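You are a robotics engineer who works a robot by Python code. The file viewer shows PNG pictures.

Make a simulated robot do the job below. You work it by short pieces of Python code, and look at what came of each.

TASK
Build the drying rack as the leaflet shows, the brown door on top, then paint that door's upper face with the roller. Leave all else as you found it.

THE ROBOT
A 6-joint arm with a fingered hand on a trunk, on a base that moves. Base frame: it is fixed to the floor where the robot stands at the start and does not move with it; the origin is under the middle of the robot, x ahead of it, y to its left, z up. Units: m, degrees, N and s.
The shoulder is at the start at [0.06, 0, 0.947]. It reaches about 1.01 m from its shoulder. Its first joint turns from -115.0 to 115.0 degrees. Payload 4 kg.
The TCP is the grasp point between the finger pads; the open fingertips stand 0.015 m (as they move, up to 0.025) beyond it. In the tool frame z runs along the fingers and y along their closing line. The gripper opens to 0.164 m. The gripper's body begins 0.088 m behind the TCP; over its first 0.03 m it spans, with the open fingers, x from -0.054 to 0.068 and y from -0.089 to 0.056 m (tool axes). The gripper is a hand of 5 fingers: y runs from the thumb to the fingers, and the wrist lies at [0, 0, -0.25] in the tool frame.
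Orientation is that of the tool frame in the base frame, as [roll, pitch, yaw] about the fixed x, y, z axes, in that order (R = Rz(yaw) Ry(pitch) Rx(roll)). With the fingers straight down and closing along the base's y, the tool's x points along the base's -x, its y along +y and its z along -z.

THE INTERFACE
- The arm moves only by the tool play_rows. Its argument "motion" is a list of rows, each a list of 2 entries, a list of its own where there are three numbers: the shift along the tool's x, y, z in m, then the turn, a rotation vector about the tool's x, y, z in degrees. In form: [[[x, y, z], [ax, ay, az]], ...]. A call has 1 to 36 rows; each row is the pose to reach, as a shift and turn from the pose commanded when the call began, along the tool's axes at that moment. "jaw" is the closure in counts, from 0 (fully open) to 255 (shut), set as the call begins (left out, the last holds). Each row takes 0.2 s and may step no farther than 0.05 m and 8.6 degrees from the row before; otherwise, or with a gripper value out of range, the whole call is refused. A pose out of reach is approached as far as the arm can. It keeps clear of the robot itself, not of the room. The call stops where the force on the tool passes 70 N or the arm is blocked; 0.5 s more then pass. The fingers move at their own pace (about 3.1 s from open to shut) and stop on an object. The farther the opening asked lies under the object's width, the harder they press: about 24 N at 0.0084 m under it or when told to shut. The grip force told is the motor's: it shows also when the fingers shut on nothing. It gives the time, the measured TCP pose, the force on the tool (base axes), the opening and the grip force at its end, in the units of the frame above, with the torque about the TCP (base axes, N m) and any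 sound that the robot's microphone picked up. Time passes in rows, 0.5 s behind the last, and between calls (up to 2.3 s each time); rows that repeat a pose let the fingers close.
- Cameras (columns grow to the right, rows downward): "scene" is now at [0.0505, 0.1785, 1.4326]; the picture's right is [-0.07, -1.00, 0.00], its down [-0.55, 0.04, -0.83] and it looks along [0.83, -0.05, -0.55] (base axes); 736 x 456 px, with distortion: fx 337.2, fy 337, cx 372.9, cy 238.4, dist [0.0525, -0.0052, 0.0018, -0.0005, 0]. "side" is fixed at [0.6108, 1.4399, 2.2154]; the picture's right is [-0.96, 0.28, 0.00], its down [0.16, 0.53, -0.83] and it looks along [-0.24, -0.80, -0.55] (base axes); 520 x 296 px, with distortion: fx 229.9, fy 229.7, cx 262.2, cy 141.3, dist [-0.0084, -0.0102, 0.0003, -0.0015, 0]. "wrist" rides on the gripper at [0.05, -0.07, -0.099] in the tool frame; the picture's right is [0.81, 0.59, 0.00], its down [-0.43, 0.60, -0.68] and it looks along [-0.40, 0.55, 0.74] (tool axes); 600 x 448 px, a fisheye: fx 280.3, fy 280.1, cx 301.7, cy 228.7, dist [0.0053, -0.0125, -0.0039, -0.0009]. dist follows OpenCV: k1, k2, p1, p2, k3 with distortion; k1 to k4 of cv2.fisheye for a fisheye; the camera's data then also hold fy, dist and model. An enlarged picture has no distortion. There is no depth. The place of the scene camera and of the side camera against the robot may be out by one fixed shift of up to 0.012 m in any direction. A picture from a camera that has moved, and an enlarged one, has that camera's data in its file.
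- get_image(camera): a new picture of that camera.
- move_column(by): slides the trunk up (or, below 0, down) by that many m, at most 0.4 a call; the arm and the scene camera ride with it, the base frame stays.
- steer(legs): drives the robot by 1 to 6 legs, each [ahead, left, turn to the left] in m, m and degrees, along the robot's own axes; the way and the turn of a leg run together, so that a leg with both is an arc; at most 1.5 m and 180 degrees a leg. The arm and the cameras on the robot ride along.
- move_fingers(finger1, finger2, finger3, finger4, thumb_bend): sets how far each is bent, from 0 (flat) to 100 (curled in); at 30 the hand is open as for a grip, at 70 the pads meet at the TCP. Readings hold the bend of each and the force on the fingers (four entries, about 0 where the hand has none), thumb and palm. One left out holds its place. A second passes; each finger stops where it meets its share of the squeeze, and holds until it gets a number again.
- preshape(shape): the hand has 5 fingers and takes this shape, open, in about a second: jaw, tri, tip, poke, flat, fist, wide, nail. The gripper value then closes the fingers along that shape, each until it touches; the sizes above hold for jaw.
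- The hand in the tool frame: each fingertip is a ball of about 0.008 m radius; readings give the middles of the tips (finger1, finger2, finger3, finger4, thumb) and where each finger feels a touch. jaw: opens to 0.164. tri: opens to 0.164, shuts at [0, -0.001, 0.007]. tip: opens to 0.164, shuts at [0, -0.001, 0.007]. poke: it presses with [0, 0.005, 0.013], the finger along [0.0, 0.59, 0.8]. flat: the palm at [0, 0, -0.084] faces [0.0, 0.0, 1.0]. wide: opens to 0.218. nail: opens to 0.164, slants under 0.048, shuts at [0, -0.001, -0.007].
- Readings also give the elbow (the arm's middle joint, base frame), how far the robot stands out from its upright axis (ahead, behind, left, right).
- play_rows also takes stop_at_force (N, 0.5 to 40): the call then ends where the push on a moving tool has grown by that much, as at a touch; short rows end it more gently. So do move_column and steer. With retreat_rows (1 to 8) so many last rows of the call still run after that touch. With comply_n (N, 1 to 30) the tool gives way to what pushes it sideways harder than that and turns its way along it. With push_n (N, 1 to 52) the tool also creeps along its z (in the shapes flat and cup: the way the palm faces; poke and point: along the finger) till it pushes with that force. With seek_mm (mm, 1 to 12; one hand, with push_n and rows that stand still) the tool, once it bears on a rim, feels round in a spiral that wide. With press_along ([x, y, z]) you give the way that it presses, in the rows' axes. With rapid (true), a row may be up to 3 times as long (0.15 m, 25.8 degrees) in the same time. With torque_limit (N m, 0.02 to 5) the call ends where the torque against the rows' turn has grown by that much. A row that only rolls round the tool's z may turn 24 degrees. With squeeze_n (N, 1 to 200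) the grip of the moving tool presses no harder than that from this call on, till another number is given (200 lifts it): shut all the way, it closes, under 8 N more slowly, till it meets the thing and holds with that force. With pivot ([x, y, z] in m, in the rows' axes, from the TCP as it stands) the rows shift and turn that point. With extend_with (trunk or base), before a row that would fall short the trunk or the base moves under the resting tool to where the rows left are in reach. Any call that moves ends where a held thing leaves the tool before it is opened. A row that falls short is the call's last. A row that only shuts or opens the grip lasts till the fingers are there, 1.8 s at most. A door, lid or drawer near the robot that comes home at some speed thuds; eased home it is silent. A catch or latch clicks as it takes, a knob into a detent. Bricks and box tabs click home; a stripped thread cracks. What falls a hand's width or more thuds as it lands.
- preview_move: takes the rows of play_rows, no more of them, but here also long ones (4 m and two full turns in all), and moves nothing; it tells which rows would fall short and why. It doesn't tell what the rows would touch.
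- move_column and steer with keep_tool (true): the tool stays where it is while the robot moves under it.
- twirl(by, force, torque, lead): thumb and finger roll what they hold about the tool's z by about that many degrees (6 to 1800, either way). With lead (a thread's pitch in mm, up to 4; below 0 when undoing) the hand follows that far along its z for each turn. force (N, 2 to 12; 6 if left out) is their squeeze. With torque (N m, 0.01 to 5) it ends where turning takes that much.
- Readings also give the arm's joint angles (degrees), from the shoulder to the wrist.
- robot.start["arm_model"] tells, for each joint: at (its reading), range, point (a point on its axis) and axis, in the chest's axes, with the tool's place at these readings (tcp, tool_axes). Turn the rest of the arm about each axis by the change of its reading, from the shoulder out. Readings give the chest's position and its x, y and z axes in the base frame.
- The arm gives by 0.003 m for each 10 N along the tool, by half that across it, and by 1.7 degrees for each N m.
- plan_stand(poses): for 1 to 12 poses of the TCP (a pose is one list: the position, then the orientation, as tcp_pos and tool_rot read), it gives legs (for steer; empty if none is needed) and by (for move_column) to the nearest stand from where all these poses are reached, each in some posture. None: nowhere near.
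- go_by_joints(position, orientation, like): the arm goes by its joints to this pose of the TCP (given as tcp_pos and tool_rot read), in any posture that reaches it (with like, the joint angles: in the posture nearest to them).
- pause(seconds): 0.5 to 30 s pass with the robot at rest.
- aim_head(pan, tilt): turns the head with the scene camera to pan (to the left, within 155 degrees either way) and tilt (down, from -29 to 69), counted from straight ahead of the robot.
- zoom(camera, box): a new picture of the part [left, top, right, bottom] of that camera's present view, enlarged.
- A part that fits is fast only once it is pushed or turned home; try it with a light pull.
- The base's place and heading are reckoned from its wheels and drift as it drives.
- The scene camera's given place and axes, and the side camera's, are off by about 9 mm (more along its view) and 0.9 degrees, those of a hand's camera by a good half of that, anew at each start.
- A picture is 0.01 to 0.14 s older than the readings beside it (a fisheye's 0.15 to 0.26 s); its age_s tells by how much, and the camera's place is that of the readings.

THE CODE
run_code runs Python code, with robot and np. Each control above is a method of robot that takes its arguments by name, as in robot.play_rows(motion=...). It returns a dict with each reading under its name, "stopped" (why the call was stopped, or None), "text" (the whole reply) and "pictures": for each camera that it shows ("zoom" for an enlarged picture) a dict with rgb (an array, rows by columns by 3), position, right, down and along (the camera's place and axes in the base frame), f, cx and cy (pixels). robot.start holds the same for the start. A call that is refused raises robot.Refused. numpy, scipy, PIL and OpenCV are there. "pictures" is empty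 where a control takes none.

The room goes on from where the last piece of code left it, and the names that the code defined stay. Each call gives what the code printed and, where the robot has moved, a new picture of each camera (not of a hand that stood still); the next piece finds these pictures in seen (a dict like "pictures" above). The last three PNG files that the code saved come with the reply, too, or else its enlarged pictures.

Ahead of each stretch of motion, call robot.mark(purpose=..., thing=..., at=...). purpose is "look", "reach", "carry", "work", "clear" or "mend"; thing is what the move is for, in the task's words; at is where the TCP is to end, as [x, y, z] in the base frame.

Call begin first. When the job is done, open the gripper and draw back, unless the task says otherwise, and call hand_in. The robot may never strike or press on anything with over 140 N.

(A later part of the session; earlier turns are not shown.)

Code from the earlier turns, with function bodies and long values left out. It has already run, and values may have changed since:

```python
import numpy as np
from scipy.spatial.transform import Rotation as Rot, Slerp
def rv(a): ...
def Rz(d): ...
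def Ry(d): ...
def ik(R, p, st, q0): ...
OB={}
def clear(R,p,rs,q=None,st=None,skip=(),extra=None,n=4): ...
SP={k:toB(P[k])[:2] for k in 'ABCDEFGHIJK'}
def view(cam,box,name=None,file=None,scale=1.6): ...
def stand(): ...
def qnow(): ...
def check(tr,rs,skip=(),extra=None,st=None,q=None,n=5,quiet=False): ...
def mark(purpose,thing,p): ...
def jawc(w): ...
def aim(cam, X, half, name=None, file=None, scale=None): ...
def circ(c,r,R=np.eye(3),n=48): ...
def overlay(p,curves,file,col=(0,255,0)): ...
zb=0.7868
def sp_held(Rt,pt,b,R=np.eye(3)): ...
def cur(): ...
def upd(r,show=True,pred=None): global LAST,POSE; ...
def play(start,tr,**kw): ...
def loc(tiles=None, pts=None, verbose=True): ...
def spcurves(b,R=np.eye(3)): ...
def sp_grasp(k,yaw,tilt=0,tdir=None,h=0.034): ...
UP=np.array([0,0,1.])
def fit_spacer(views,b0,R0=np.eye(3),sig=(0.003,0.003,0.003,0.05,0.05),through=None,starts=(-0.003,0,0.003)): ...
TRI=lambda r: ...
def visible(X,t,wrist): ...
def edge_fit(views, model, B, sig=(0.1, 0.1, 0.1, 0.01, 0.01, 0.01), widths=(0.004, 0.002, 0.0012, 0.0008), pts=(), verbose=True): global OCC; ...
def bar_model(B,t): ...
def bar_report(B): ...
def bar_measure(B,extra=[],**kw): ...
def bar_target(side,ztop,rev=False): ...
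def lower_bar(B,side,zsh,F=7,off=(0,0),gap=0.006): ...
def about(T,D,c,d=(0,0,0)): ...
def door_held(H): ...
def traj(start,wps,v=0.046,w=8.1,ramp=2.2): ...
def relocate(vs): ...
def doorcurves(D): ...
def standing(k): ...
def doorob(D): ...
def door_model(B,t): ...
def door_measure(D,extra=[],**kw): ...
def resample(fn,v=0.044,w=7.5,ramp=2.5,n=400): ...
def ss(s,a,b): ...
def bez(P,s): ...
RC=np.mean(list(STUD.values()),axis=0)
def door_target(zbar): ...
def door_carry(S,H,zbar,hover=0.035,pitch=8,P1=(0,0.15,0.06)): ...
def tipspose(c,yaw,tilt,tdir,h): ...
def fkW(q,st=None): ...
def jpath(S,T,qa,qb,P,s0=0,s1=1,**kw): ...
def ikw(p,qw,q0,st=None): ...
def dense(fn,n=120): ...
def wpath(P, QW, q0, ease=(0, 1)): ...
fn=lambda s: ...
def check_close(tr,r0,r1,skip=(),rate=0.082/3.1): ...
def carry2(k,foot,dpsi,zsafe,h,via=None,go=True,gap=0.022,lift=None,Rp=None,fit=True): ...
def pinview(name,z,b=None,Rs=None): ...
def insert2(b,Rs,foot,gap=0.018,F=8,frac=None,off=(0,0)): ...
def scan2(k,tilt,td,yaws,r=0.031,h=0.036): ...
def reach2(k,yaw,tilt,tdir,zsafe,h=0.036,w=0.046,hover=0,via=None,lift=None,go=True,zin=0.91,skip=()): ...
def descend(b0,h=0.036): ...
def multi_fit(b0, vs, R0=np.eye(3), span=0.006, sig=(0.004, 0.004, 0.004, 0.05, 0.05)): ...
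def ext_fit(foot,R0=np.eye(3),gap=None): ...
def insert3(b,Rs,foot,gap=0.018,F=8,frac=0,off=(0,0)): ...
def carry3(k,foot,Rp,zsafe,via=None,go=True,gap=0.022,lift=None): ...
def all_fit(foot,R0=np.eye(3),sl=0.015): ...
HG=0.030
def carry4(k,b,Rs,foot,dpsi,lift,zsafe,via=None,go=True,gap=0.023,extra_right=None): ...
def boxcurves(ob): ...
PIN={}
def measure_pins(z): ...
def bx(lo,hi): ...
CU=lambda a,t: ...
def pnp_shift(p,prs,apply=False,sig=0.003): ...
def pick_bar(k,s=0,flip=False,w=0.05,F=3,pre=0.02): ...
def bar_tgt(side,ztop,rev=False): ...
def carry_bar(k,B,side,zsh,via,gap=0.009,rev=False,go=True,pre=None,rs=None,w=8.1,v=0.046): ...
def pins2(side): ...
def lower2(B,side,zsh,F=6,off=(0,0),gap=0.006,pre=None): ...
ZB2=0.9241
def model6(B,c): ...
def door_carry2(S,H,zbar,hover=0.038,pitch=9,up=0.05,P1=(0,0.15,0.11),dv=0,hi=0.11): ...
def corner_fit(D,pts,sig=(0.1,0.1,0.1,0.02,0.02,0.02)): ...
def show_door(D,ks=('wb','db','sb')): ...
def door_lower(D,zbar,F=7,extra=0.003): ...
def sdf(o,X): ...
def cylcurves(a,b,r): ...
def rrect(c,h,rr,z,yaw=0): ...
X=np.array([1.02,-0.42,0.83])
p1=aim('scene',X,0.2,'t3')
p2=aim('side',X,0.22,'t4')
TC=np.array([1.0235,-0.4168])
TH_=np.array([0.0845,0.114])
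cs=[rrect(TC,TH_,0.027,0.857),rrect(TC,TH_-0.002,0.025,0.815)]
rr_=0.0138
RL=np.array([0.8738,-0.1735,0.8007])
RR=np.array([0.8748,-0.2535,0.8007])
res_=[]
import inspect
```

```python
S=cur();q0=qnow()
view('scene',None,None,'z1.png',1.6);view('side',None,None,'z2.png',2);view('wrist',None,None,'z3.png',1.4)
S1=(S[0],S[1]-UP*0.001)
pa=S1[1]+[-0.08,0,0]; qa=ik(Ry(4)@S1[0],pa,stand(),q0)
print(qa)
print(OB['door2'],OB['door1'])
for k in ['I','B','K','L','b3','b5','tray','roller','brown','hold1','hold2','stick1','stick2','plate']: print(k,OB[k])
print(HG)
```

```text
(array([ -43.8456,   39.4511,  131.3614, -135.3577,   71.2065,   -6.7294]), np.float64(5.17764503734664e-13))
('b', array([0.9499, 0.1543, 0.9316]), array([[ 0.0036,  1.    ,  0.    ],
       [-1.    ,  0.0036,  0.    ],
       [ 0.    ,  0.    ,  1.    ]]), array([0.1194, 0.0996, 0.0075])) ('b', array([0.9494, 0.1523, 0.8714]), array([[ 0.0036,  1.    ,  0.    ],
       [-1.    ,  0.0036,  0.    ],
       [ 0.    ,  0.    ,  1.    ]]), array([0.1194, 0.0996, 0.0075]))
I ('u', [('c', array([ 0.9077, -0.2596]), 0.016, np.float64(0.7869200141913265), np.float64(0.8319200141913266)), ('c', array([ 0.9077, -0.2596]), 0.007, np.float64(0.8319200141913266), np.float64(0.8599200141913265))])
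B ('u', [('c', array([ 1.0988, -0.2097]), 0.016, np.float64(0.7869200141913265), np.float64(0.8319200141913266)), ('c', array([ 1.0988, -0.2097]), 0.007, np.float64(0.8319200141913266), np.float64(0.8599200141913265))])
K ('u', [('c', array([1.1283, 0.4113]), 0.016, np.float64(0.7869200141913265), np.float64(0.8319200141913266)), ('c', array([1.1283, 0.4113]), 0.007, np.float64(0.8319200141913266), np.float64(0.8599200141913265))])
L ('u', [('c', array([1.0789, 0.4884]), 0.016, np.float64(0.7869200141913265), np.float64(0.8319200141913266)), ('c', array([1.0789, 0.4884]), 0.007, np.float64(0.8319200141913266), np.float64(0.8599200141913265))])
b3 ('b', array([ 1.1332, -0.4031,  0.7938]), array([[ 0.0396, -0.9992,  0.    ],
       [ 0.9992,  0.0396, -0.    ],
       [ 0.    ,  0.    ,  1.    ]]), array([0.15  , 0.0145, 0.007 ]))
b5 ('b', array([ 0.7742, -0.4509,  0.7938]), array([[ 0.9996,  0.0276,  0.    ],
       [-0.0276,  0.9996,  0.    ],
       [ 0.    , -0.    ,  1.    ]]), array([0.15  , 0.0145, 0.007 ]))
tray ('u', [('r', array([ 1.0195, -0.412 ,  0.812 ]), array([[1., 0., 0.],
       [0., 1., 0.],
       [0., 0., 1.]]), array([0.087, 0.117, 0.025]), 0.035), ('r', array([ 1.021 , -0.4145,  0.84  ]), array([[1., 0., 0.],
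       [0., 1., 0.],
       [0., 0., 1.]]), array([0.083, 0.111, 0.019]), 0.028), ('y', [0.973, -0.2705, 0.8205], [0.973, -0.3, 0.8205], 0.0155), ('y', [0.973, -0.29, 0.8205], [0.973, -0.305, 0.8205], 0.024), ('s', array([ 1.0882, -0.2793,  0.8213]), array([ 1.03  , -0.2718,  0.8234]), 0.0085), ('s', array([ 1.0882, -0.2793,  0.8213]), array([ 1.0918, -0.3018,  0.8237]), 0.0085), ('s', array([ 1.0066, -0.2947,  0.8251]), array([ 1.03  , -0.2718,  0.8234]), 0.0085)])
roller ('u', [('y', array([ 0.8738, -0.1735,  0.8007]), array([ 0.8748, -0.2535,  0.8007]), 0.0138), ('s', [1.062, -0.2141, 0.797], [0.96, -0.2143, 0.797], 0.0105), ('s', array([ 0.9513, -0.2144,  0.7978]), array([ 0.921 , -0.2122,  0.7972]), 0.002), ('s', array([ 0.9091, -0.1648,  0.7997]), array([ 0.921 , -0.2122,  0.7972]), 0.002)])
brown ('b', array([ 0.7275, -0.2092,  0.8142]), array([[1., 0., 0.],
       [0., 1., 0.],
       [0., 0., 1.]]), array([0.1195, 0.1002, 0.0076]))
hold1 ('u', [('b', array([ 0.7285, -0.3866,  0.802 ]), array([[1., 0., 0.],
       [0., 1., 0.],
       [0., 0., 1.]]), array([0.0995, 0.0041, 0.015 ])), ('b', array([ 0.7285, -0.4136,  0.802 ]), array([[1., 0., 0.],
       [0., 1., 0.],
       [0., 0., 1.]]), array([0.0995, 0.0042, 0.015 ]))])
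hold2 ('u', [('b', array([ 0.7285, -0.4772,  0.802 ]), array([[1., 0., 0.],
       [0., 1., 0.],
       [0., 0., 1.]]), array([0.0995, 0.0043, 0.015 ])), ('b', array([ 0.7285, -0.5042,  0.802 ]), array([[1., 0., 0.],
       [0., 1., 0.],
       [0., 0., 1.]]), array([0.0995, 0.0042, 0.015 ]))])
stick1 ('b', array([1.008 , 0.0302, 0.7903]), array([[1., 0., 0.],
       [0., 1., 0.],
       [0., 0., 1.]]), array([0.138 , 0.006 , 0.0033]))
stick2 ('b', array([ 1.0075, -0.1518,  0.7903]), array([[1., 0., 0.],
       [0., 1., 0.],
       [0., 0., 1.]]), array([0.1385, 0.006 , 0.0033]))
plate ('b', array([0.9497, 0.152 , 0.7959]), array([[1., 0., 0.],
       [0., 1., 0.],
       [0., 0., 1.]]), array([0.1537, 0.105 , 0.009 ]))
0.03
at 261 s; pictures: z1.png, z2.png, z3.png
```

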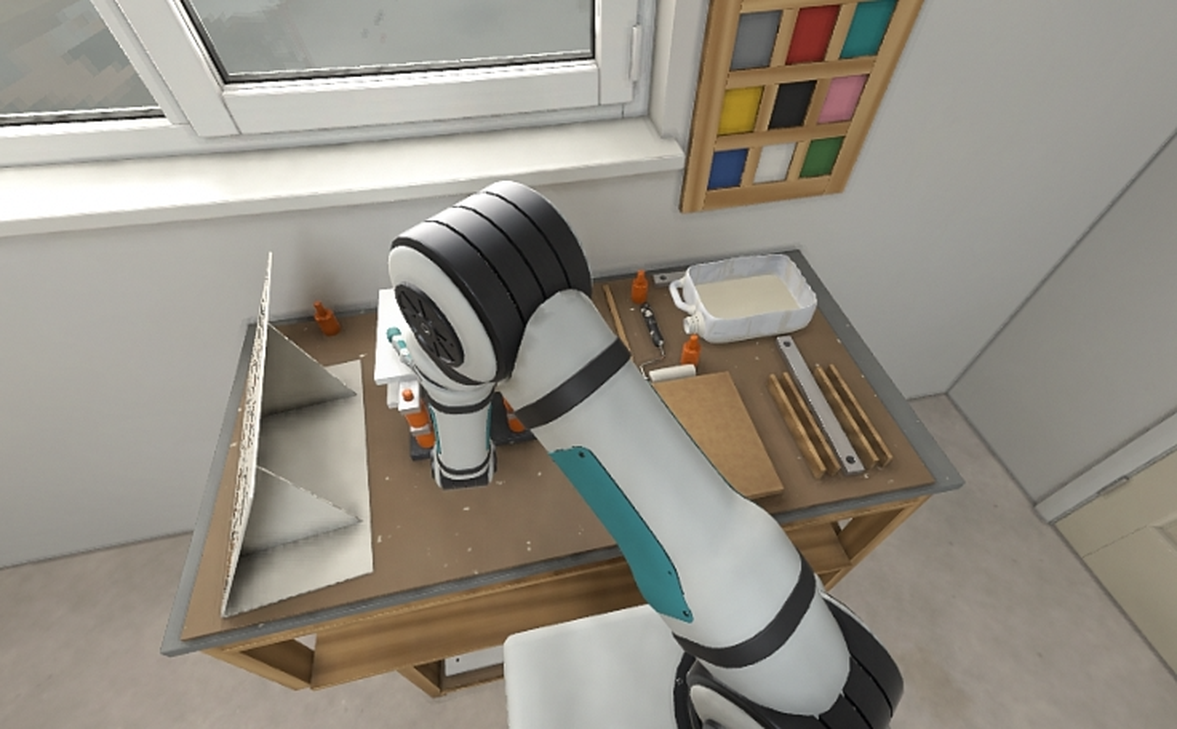

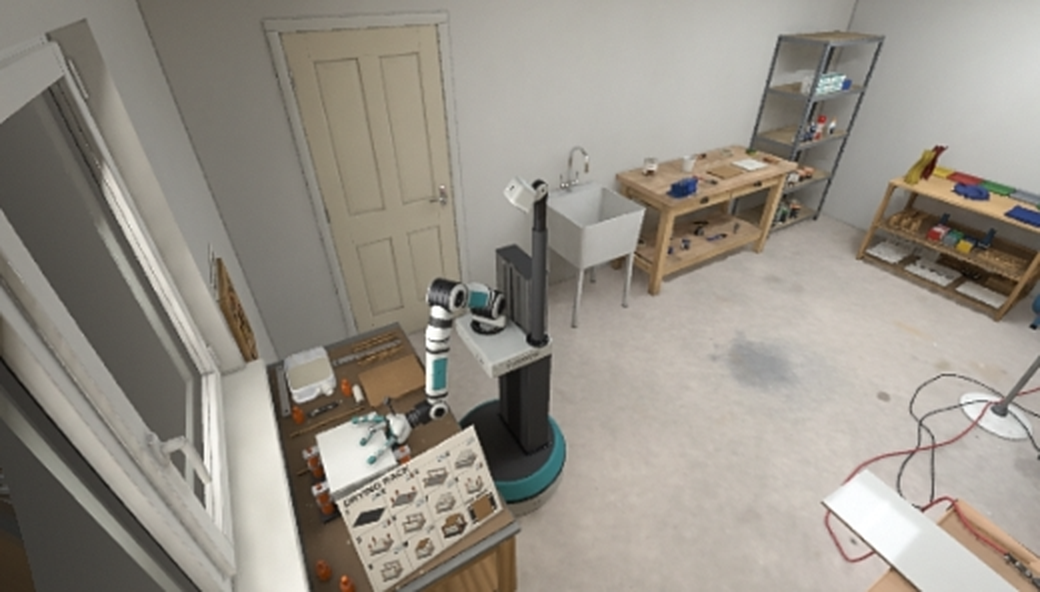

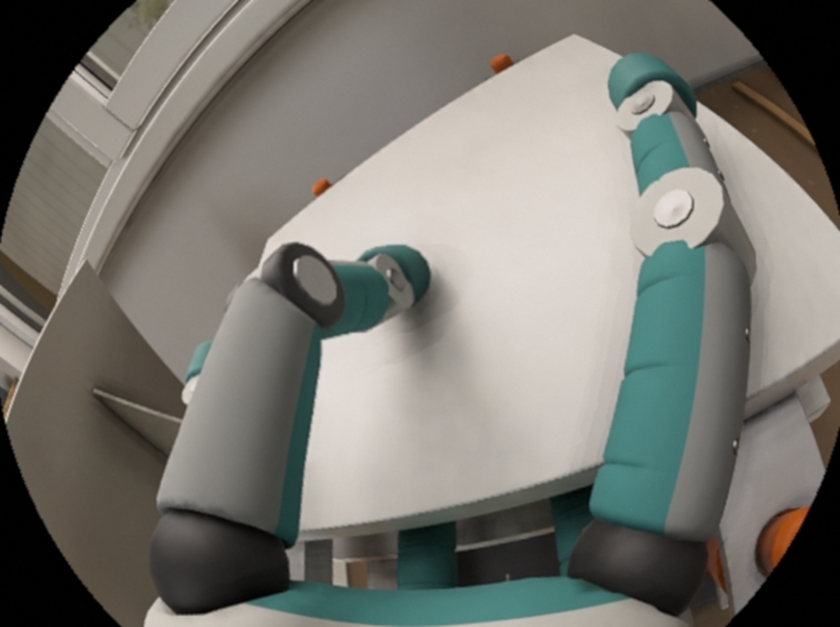

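```python
S=cur();q0=qnow();S1=(S[0],S[1]-UP*0.001)
pa=S1[1]+[-0.08,0,0]; Ra=Ry(4)@S1[0]; qa=ik(Ra,pa,stand(),q0)[0]
pm=np.array([0.85,0.0,1.04])
wp=wpath([pa,pa+[-.03,0,0],pa+[-.025,0,.03],pa+[-.025,0,.12],pm],[qa[3:],[qa[3]+5,58,qa[5]-3],[-100,42,-18],[-60,38,-36]],qa)
def fn(s):
    if s<0.3:
        a=s/0.3;return Ry(4*ss(a,0.45,1))@S1[0],S1[1]+(pa-S1[1])*a
    return wp((s-0.3)/0.7)
tr=resample(fn,v=0.035,w=7)
print(len(tr))
e,bb,qm=check(tr,TRI(0.026))
for T in tr: print(T[1].round(3),clear(*T,TRI(0.026))[:2])
print(qm, tr[-1])
```

```text
17
17 rows; ik err 0.0 qmin [ -47.    8.  121. -142.   38.  -36.] qmax [-26.  45. 135. -60.  73.  -7.] dq 8.0 
   [(0.0044, 'door1', 'f3', 0), (0.0044, 'door2', 't2', 0), (0.0068, 'br2', 'body', 0), (0.0129, 'nr2', 'body', 0), (0.0136, 'bl2', 'body', 0)]
[0.908 0.15  0.933] [(0.0044, 'door1', 'f3'), (0.0044, 'door2', 't2')]
[0.888 0.15  0.933] [(0.0044, 'door2', 't2'), (0.0045, 'door1', 'f3')]
[0.856 0.15  0.933] [(0.0045, 'door2', 't2'), (0.0138, 'door1', 'f3')]
[0.823 0.15  0.936] [(0.016, 'door2', 't5'), (0.0219, 'br2', 'f2')]
[0.814 0.149 0.953] [(0.0258, 'br2', 'f2'), (0.027, 'door2', 't3')]
[0.812 0.146 0.967] [(0.0291, 'door2', 't3'), (0.0293, 'br2', 'f2')]
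[0.812 0.142 0.979] [(0.033, 'door2', 't3'), (0.0346, 'br2', 'f2')]
[0.813 0.137 0.99 ] [(0.0387, 'door2', 't3'), (0.0409, 'br2', 'f2')]
[0.815 0.13  1.   ] [(0.0456, 'door2', 't3'), (0.0474, 'br2', 'f2')]
[0.817 0.122 1.009] [(0.0511, 'nr2', 't2'), (0.0531, 'door2', 't3')]
[0.82  0.112 1.018] [(0.0546, 'nr2', 't2'), (0.0594, 'door2', 't2')]
[0.823 0.099 1.026] [(0.0588, 'nr2', 't2'), (0.065, 'door2', 't2')]
[0.828 0.081 1.034] [(0.0637, 'nr2', 'f2'), (0.07, 'door2', 't2')]
[0.835 0.055 1.039] [(0.069, 'nr2', 'f2'), (0.0732, 'door2', 't2')]
[0.843 0.025 1.041] [(0.073, 'door2', 't2'), (0.0757, 'nr2', 'f2')]
[0.848 0.006 1.04 ] [(0.0735, 'door2', 't2'), (0.0822, 'nr2', 'f2')]
[0.85 0.   1.04] [(0.0739, 'door2', 'f2'), (0.0847, 'nr2', 'f2')]
[-25.7215   8.7842 123.6661 -60.      38.     -36.    ] (array([[-0.8092, -0.15  ,  0.5681],
       [-0.3846,  0.8662, -0.3191],
       [-0.4442, -0.4767, -0.7586]]), array([0.85, 0.  , 1.04]))
at 261 s; pictures: none, as the robot has not moved
```

```python
mark('clear','white door',pm)
r=play(S,[S1]*3,jaw=jawc(0.036))
print(r['fingertips'], r.get('finger_forces'))
if not r['stopped'] and r['opening']>0.025:
    r=play(S1,tr,stop_at_force=None) if False else play(S1,tr)
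    loc()
    view('scene',[150,130,520,330],None,'z1.png',1.5);aim('side',np.r_[RC,0.92],0.25,None,'z2.png')
```

```text
t 262.3 stop None p [0.9148 0.1495 0.933 ] F [ 0.4  0.5 -1.1] M [-0.01  0.01  0.01] w 0.0371 gf 0.0 bend [0.0, 61.0, 61.0, 8.0, 61.0] ff [0.1, 0.0, 0.1, 0.0, 0.0, 0.1] q [ -36.4   44.5  120.8 -142.3   69.    -8.9] chest z 1.1305
   read-pred [ 0.3 -1.  -0.3] [ 0.18  1.   -0.  ]
   >> ['mean force: [-0.34, 0.05, 0.65]']
   off target [ 0.1 -0.7 -0.4]
[[0.1105, -0.0353, -0.0087], [0.0155, 0.0212, 0.0056], [-0.0145, 0.0208, 0.0067], [-0.108, -0.0347, -0.0074], [-0.0005, -0.0258, 0.0064]] None
Traceback (most recent call last):
  File "code163", line 5, in <module>
    if not r['stopped'] and r['opening']>0.025:
                            ~^^^^^^^^^^^
KeyError: 'opening'
at 262 s; pictures: scene, wrist, side
```

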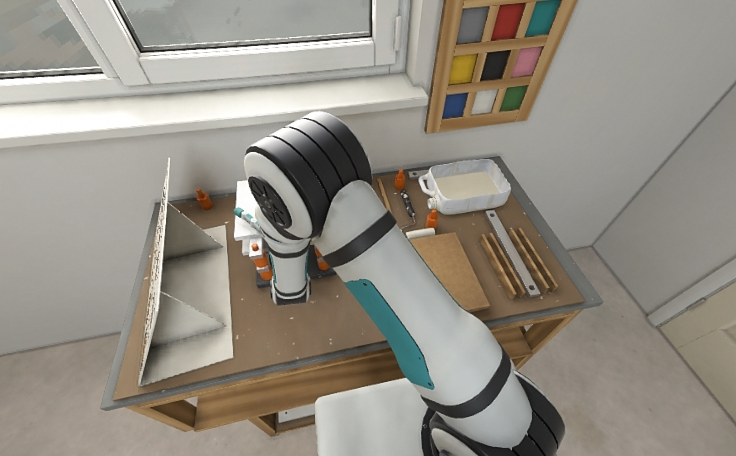

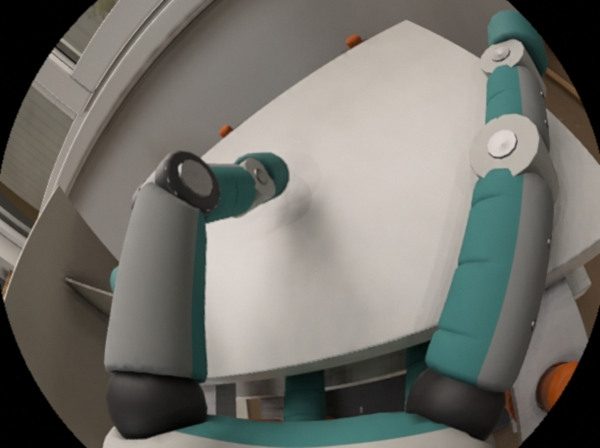

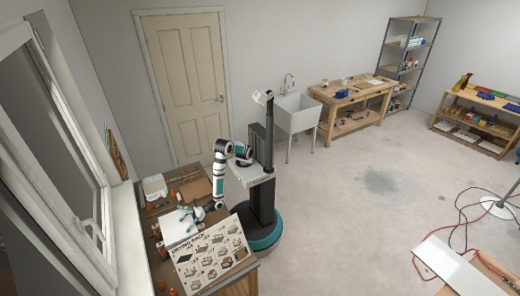

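```python
print([k for k in r.keys()])
r=play(S1,tr)
loc()
view('scene',[150,130,520,330],None,'z1.png',1.5);aim('side',np.r_[RC,0.92],0.25,None,'z2.png')
```

```text
['stopped', 'text', 't', 'tcp_pos', 'tool_rot', 'force', 'mean force', 'ft_torque', 'grip_width', 'grip_force', 'shape', 'bend', 'finger forces', 'fingertips', 'joint angles', 'elbow', "joints allow a turn about the tool's z of", 'trunk travel left (down, up)', 'robot x, y, heading', 'stands out', 'chest position', 'chest axes', 'head pan, tilt', 'pictures']
t 266.1 stop None p [ 0.8499 -0.0015  1.0395] F [-0.   0.2 -0.7] M [-0.   -0.01  0.05] w 0.0371 gf 0.2 bend [0.0, 61.0, 61.0, 8.0, 61.0] ff [0.0, 0.0, 0.1, 0.0, 0.0, 0.1] q [-25.4   8.4 123.5 -58.3  37.9 -38.1] chest z 1.1296
   read-pred [-2.7 -1.3 -0.4] [0.15 0.41 0.15]
   off target [-0.1 -1.5 -0.5]
   loc 8 specks rms 0.54 delta [-2.3  3.   0.4] [0.04 0.28 0.22] sd [0.5 0.6 0.3] p [0.8476 0.0015 1.0399]
at 266 s; pictures: scene, wrist, side, z1.png, z2.png
```

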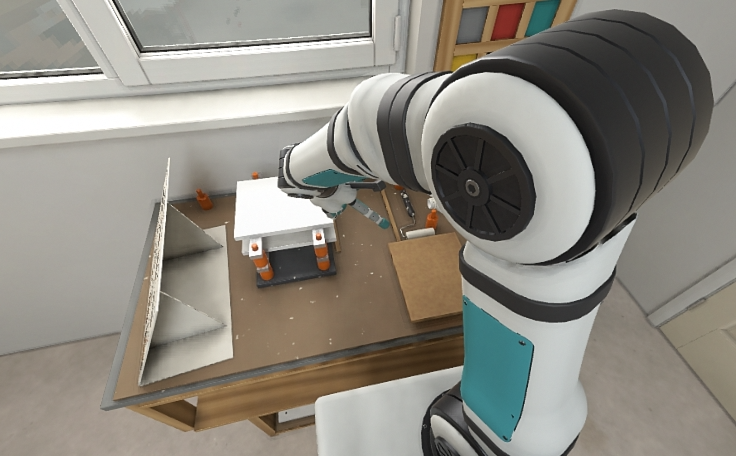

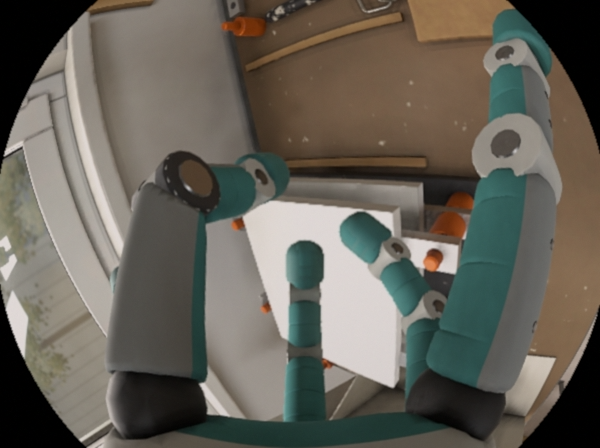

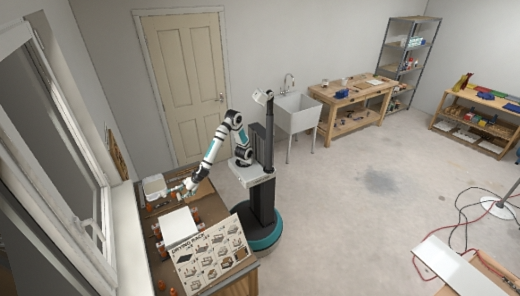

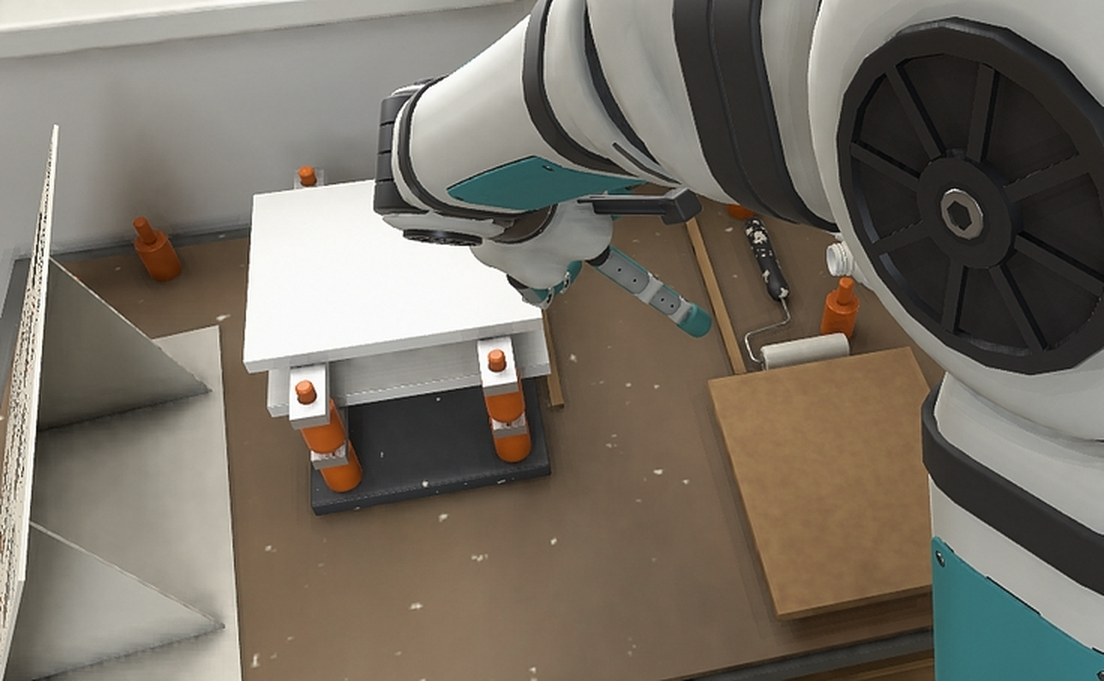

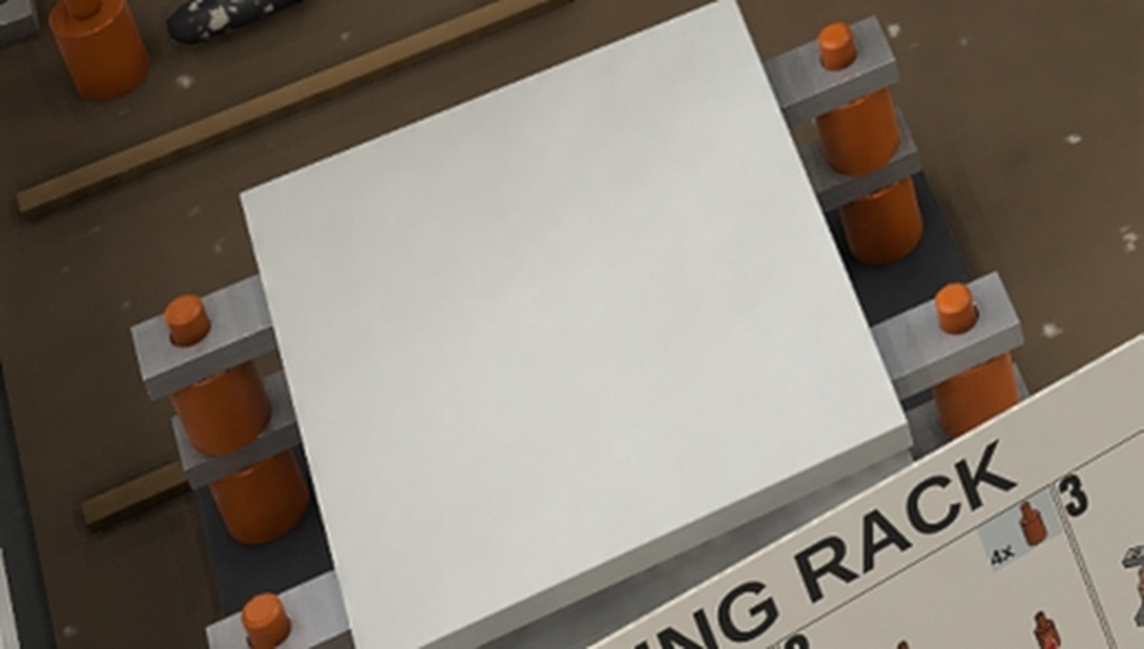

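```python
D=door_measure((OB['door2'][2],OB['door2'][1]),extra=sum([[circ(PIN[n],0.0062)] for n in PIN],[]))
print(PIN,ZB2)
```

```text
edges [87, 121, 91] med 0.32 moved [-0.5  1.3  0.4] [ 0.05 -0.1  -0.35]
  door [0.9512 0.1548 0.932 ] x [-0.0025 -1.      0.0017] normal [-0.0008  0.0017  1.    ] in hand [-97.  167.1  92.6] [ 37.2 -44.8 -51.8]
{'nl': array([0.8186, 0.2282, 0.9376]), 'nr': array([0.8201, 0.0765, 0.9377]), 'fl': array([1.0779, 0.2281, 0.9376]), 'fr': array([1.0796, 0.0784, 0.9377])} 0.9241
at 266 s; pictures: z1.png, z2.png, z3.png
```

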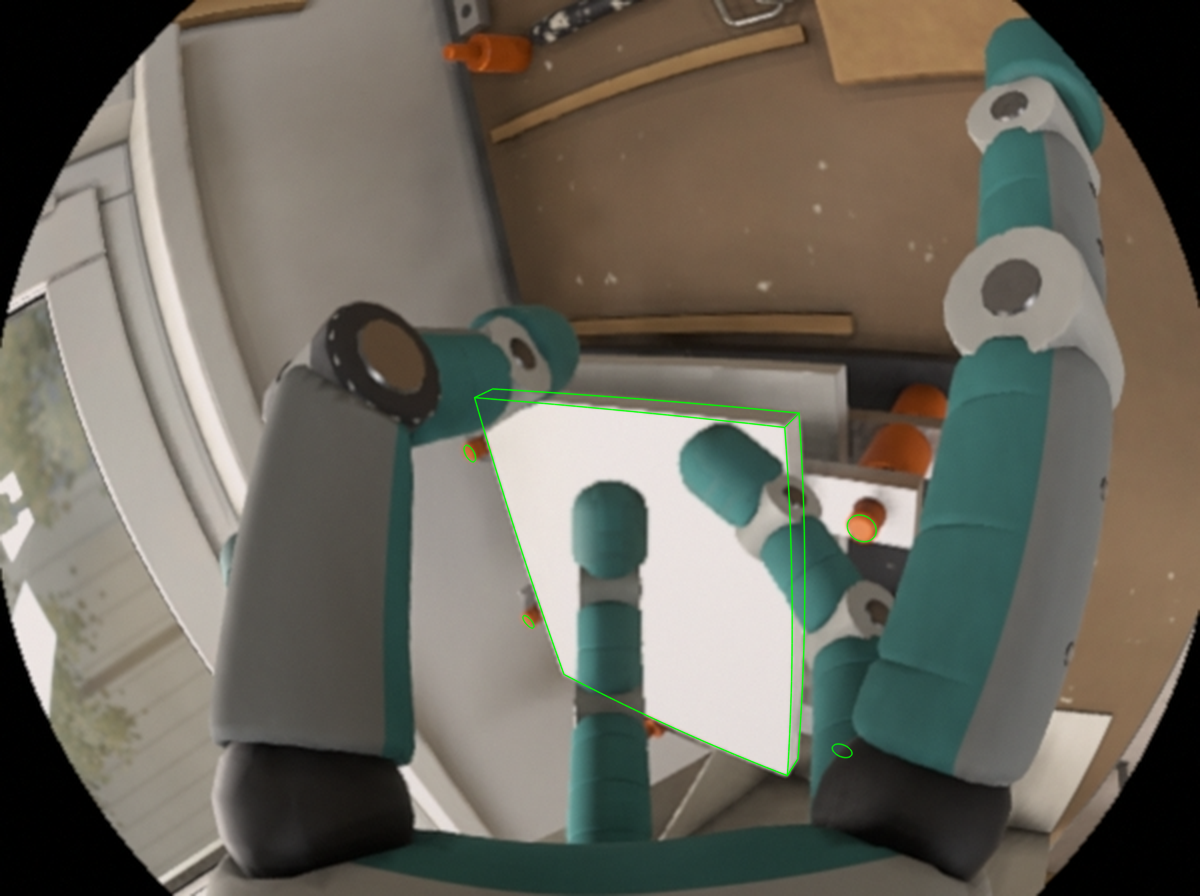

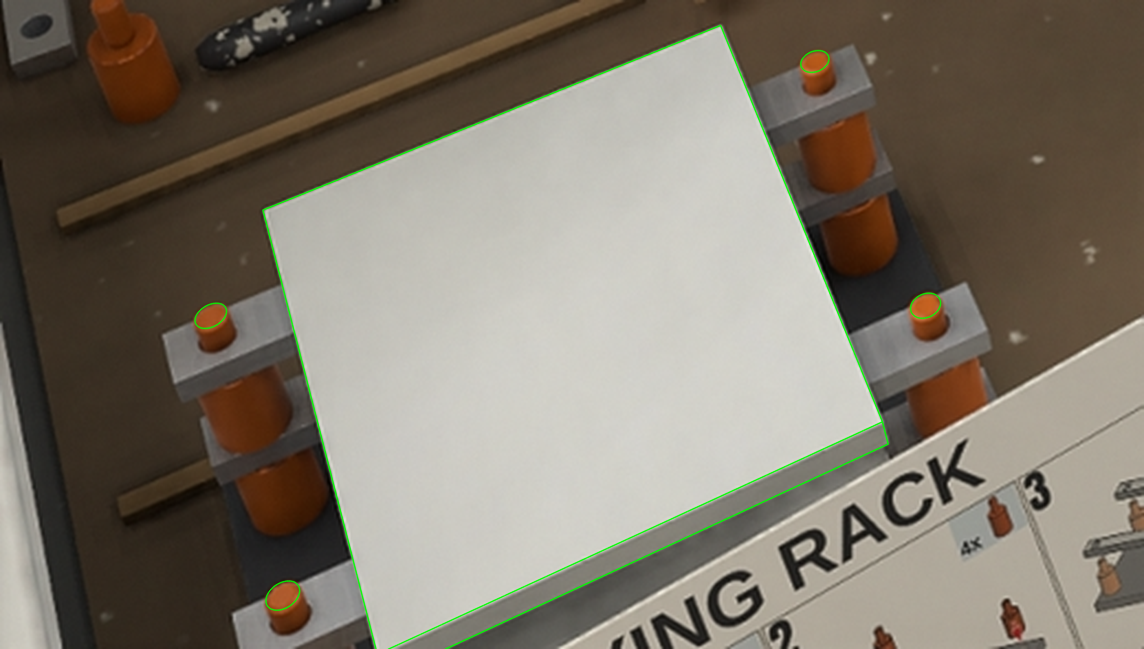

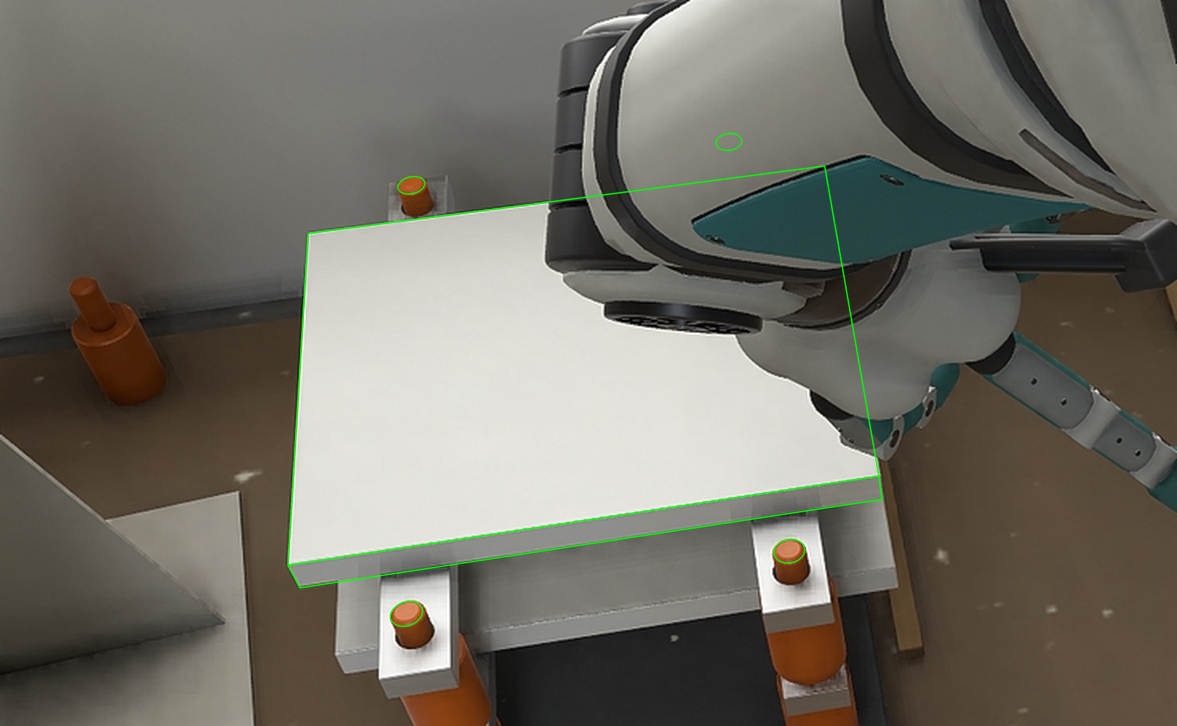

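```python
OB['door2']=doorob(D)
for h in (0.032,0.034):
  for tilt,td in [(0,0),(5,30),(10,30),(10,60),(10,0),(15,30),(10,-30),(10,90)]:
    scan2('I',tilt,td,range(-180,180,2),r=0.030,h=h)
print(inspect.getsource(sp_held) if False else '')
```

```text
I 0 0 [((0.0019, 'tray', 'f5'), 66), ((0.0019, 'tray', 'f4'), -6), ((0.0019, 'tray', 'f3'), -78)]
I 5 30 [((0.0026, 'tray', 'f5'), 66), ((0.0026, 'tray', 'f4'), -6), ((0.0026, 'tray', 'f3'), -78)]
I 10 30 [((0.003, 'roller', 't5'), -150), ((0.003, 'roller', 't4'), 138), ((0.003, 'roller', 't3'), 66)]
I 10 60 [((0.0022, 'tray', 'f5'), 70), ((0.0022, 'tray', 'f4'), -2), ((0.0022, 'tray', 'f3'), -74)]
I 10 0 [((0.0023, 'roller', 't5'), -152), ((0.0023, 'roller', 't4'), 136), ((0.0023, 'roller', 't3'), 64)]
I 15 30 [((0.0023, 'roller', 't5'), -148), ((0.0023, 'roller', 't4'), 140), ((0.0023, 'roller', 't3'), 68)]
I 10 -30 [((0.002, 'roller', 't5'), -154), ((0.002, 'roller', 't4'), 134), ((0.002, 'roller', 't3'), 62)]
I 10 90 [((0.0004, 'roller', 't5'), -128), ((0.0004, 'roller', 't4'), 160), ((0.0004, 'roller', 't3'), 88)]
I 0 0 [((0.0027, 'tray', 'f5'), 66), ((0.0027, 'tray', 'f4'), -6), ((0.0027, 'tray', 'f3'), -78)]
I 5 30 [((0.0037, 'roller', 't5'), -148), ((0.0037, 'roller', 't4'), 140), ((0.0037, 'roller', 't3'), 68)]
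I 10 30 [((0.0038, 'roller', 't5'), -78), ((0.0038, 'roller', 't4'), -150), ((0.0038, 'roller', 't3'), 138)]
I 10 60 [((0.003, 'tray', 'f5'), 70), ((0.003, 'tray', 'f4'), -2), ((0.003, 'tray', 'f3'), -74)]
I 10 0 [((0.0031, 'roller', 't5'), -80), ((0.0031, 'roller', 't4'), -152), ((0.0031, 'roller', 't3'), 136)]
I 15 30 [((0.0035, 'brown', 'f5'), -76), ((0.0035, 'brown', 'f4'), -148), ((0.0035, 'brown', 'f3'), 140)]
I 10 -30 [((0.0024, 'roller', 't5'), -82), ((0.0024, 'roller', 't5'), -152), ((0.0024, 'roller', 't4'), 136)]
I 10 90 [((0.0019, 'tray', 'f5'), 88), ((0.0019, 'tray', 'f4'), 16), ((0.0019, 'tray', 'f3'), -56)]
at 266 s; pictures: none, as the robot has not moved
```

```python
S=cur();qm=qnow();print(clear(*S,0.09)[:3])
HG=0.034
Rg,pg=sp_grasp('I',-4,5,30,0.034)
ph=pg+UP*0.04-Rg[:,2]*0.02*[1,1,0];TG=(Rg,ph)
qG=ik(Rg,ph,stand(),[0,20,100,0,50,-80])[0];print(qG)
P=[S[1],S[1]+[0,-0.10,0.0],ph+[-0.01,0.0,0.16],ph+[-0.003,0,0.05],ph]
tr=jpath(S,TG,qm,qG,P,0,0.72,v=0.032,w=6)
e,bb,_=check(tr,0.03);check_close(tr,0.09,0.03)
```

```text
[(0.0444, 'nr2', 't2'), (0.048, 'br2', 't2'), (0.0572, 'door2', 't2')]
[  16.9665   41.3915   92.5244    5.3623   42.8334 -106.8839]
15 rows; ik err 0.0 qmin [ -25.    8.   93.  -58.   37. -107.] qmax [ 17.  41. 124.   5.  51. -39.] dq 9.0 
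   [(0.0132, 'I', 't3', 14), (0.0238, 'tray', 'f4', 14), (0.0369, 'roller', 't1', 14), (0.0384, 'brown', 't1', 14), (0.0622, 'bench', 't1', 14)]
  closing [(0.0132, 'I', 't3', 14), (0.0144, 'I', 't3', 13), (0.0244, 'I', 't5', 12)]
at 266 s; pictures: none, as the robot has not moved
```

```python
mark('reach','spacer',pg)
upd(robot.preshape(shape='jaw'),show=False)
S=cur()
r=play(S,tr,jaw=jawc(0.044));loc()
p=view('wrist',[190,80,420,310],None,None,1.4);b0,_=fit_spacer([p],np.r_[SP['I'],zb],sig=(0.003,0.003,0.003,0.003,0.003))
overlay(p,spcurves(b0),'z1.png');print('   spacer - model',((b0-np.r_[SP['I'],zb])*1000).round(1));print(r['fingertips'])
```

```text
t 271.2 stop None p [ 0.9074 -0.2607  0.8679] F [-0.3  0.1 -0.2] M [ 0.03 -0.01 -0.04] w 0.0431 gf 0.0 bend [60.0, 59.0, 59.0, 59.0, 59.0] ff [0.0, 0.0, 0.0, 0.1, 0.1, 0.0] q [  16.8   41.6   91.9    5.4   43.4 -106.6] chest z 1.1304
   read-pred [ 3.9 -0.1  0.1] [ 0.12  0.24 -0.  ]
   off target [ 1.7  0.  -0. ]
   loc 6 specks rms 0.37 delta [ 1.  -0.7 -0. ] [ 0.06 -0.01 -0.14] sd [0.4 0.5 0.4] p [ 0.9084 -0.2614  0.8678]
  fit 437 [249] base [ 0.9068 -0.2599  0.7877] lean deg [0.3 0.2]
   spacer - model [-0.9 -0.3  0.8]
[[0.027, -0.009, 0.0066], [0.0169, 0.024, 0.007], [-0.0172, 0.0245, 0.007], [-0.0288, -0.0094, 0.0064], [-0.0001, -0.0303, 0.0059]]
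at 271 s; pictures: scene, wrist, side, z1.png
```

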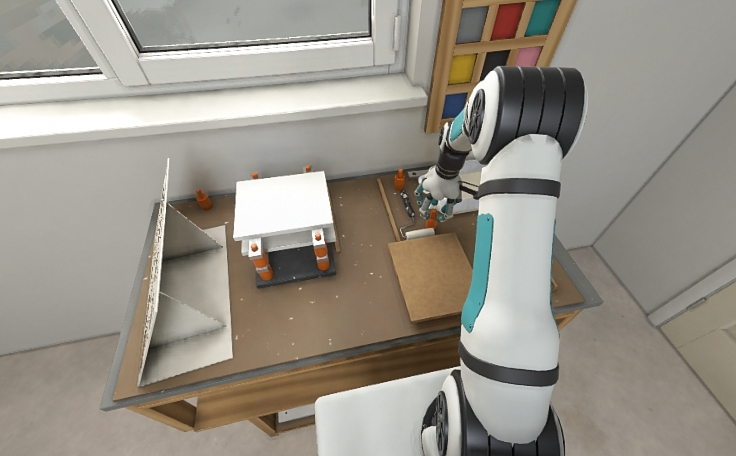

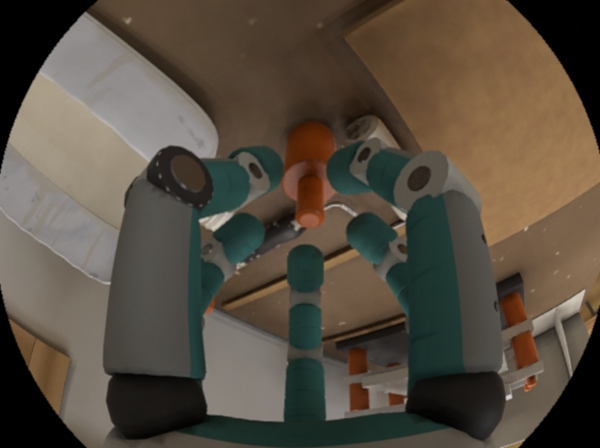

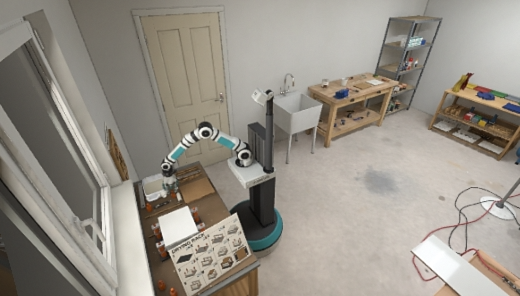

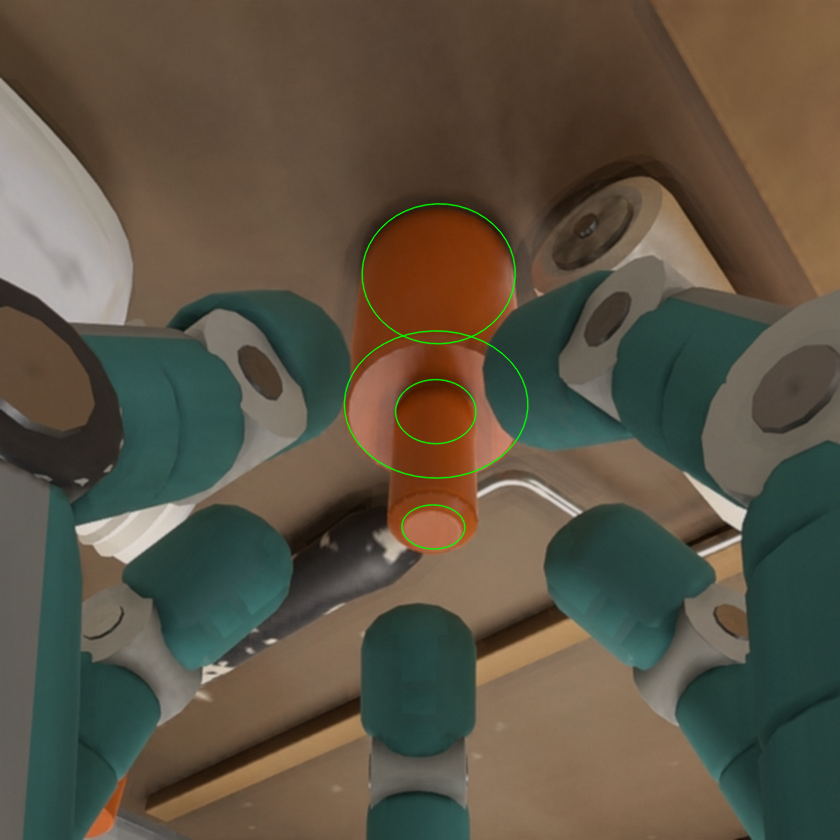

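```python
b0[2]=zb
descend(b0,0.033)
S=cur();r=play(S,[S,S],jaw=255,squeeze_n=20);print(r['fingertips'])
loc()
p=view('wrist',[190,80,420,310],None,None,1.4);b,Rs=fit_spacer([p],b0,sig=(0.002,0.002,0.001,0.01,0.01));overlay(p,spcurves(b,Rs),'z1.png')
```

```text
t 272.3 stop None p [ 0.9065 -0.2597  0.8269] F [-0.5  0.6 -0.3] M [-0.03  0.01 -0.03] w 0.0431 gf 0.0 bend [60.0, 59.0, 59.0, 59.0, 59.0] ff [0.1, 0.1, 0.1, 0.1, 0.1, 0.1] q [  16.7   45.7   91.7    5.8   39.5 -107.1] chest z 1.1304
   read-pred [ 3.  -0.1 -0. ] [ 0.08  0.23 -0.08]
   off target [0.9 0.1 0. ]
t 273.7 stop None p [ 0.907  -0.2595  0.8268] F [ 0.  -0.2  0.7] M [-0.01  0.03  0.01] w 0.0268 gf 14.4 bend [64.0, 64.0, 64.0, 64.0, 63.0] ff [12.4, 13.6, 14.0, 12.5, 14.8, 0.1] q [  16.7   45.7   91.8    5.8   39.4 -107.1] chest z 1.1304
   read-pred [ 1.5  0.5 -0.4] [ 0.03  0.03 -0.04]
   >> ['mean force: [-0.04, -0.02, 0.17]', 'touch: [[0.0144, -0.0041, 0.0062], [0.009, 0.0131, 0.0062], [-0.0103, 0.0124, 0.0054], [-0.0154, -0.0052, 0.0047], [-0.0012, -0.0157, 0.007]]']
   off target [ 0.3  0.3 -0.2]
[[0.0207, -0.0062, 0.006], [0.0123, 0.0176, 0.0061], [-0.012, 0.0167, 0.0066], [-0.0199, -0.0059, 0.0058], [0.0002, -0.0215, 0.0059]]
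   loc 5 specks rms 1.63 delta [-0.6  1.2  0.7] [ 0.01 -0.25 -0.13] sd [0.4 0.6 0.5] p [ 0.9065 -0.2583  0.8275]
  fit 690 [354] base [ 0.9072 -0.2581  0.7873] lean deg [1.2 2.3]
at 274 s; pictures: scene, wrist, side, z1.png
```

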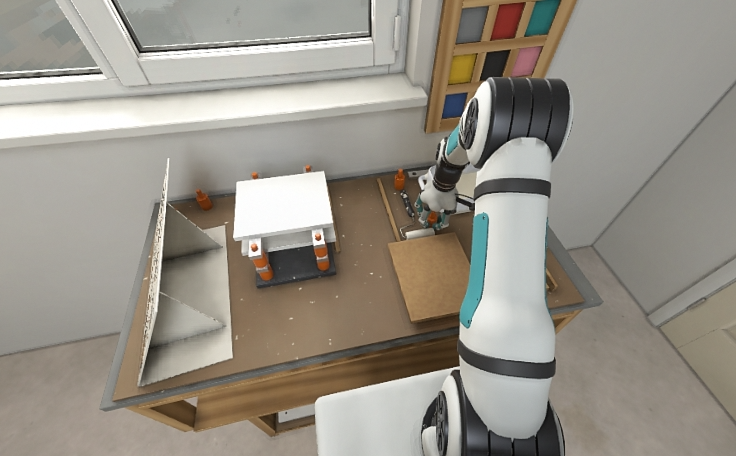

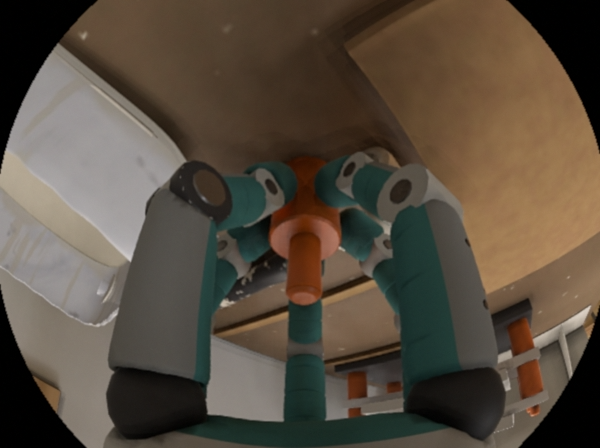

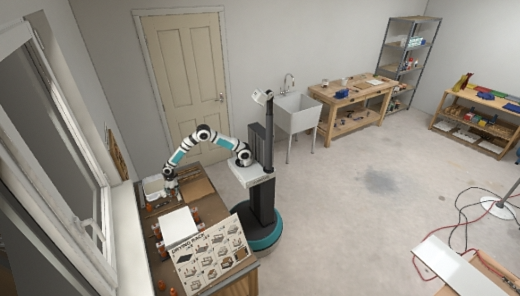

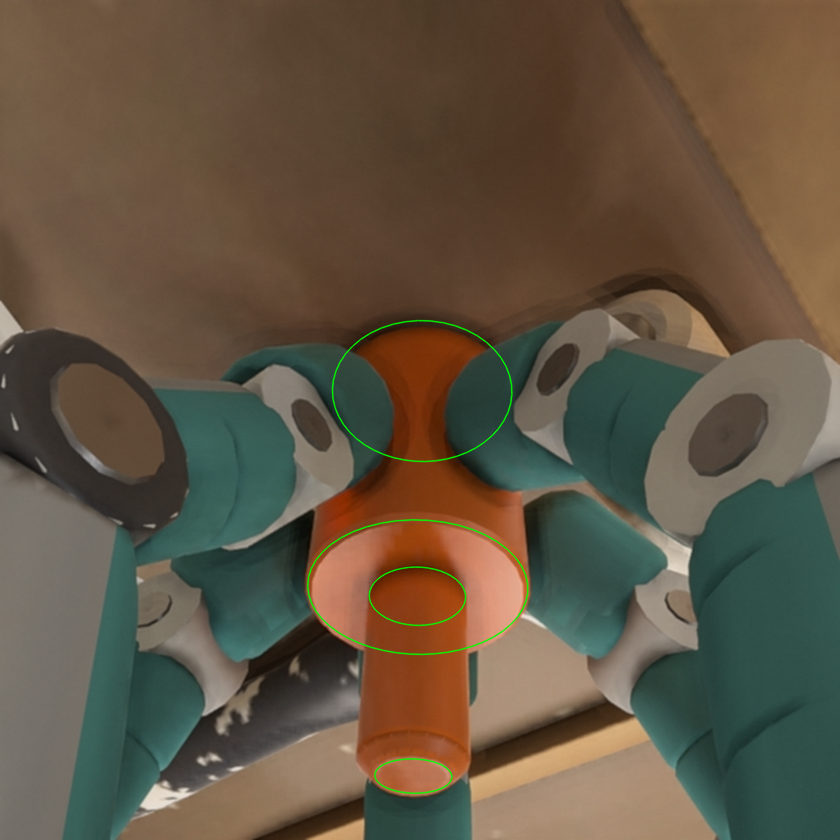

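```python
HG=0.033
foot=np.r_[PIN['nr'][:2],ZB2]
S=cur();Rs0=rv(Rot.from_matrix(Rs).as_rotvec()*0.5)
ok=carry4('I',np.r_[S[1][:2]+S[0][:2,2]*0.007,zb],Rs0,foot,0,S[1]+[-0.003,0,0.09],1.025,via=[(None,[0.86,-0.10,1.03],0.07)],gap=0.023)
if ok: b,Rs=all_fit(foot)
```

```text
13 rows; ik err 0.0 qmin [ -19.   16.   93.    3.   43. -107.] qmax [ 17.  41. 109.   6.  53. -68.] dq 5.0 
   [(0.0101, 'nr2', 'held', 12), (0.023, 'br2', 'held', 12), (0.0233, 'door2', 'held', 12), (0.024, 'roller', 'held', 0), (0.0299, 'tray', 'f4', 0)]
t 277.6 stop None p [0.8194 0.0734 0.9868] F [-0.3 -0.4 -1.2] M [ 0.04 -0.01 -0.02] w 0.0265 gf 20.1 bend [64.0, 64.0, 64.0, 64.0, 64.0] ff [16.9, 17.8, 18.7, 17.8, 19.9, 0.0] q [-18.9  18.4 109.3   2.7  46.7 -68.7] chest z 1.1292
   read-pred [-0.4 -1.7 -1.2] [-0.08  0.11 -0.24]
   >> ['touch: [[0.0148, -0.0055, 0.0053], [0.0096, 0.0113, 0.0059], [-0.0095, 0.013, 0.0063], [-0.0151, -0.0047, 0.0047], [-0.002, -0.0162, 0.0068]]']
   off target [-0.2 -1.1 -0.3]
   loc 14 specks rms 0.53 delta [-2.   1.1 -0.3] [-0.03  0.08 -0.15] sd [0.3 0.4 0.2] p [0.8174 0.0745 0.9866]
  fit 539 [175, 58, 52] base [0.819  0.0742 0.9476] lean deg [-1.3  0.2]
  tips-foot [-1.9 -2.1 23.7] fit-foot [-1.1 -2.3 23.5]
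at 278 s; pictures: scene, wrist, side, z1.png, z2.png, z3.png
```

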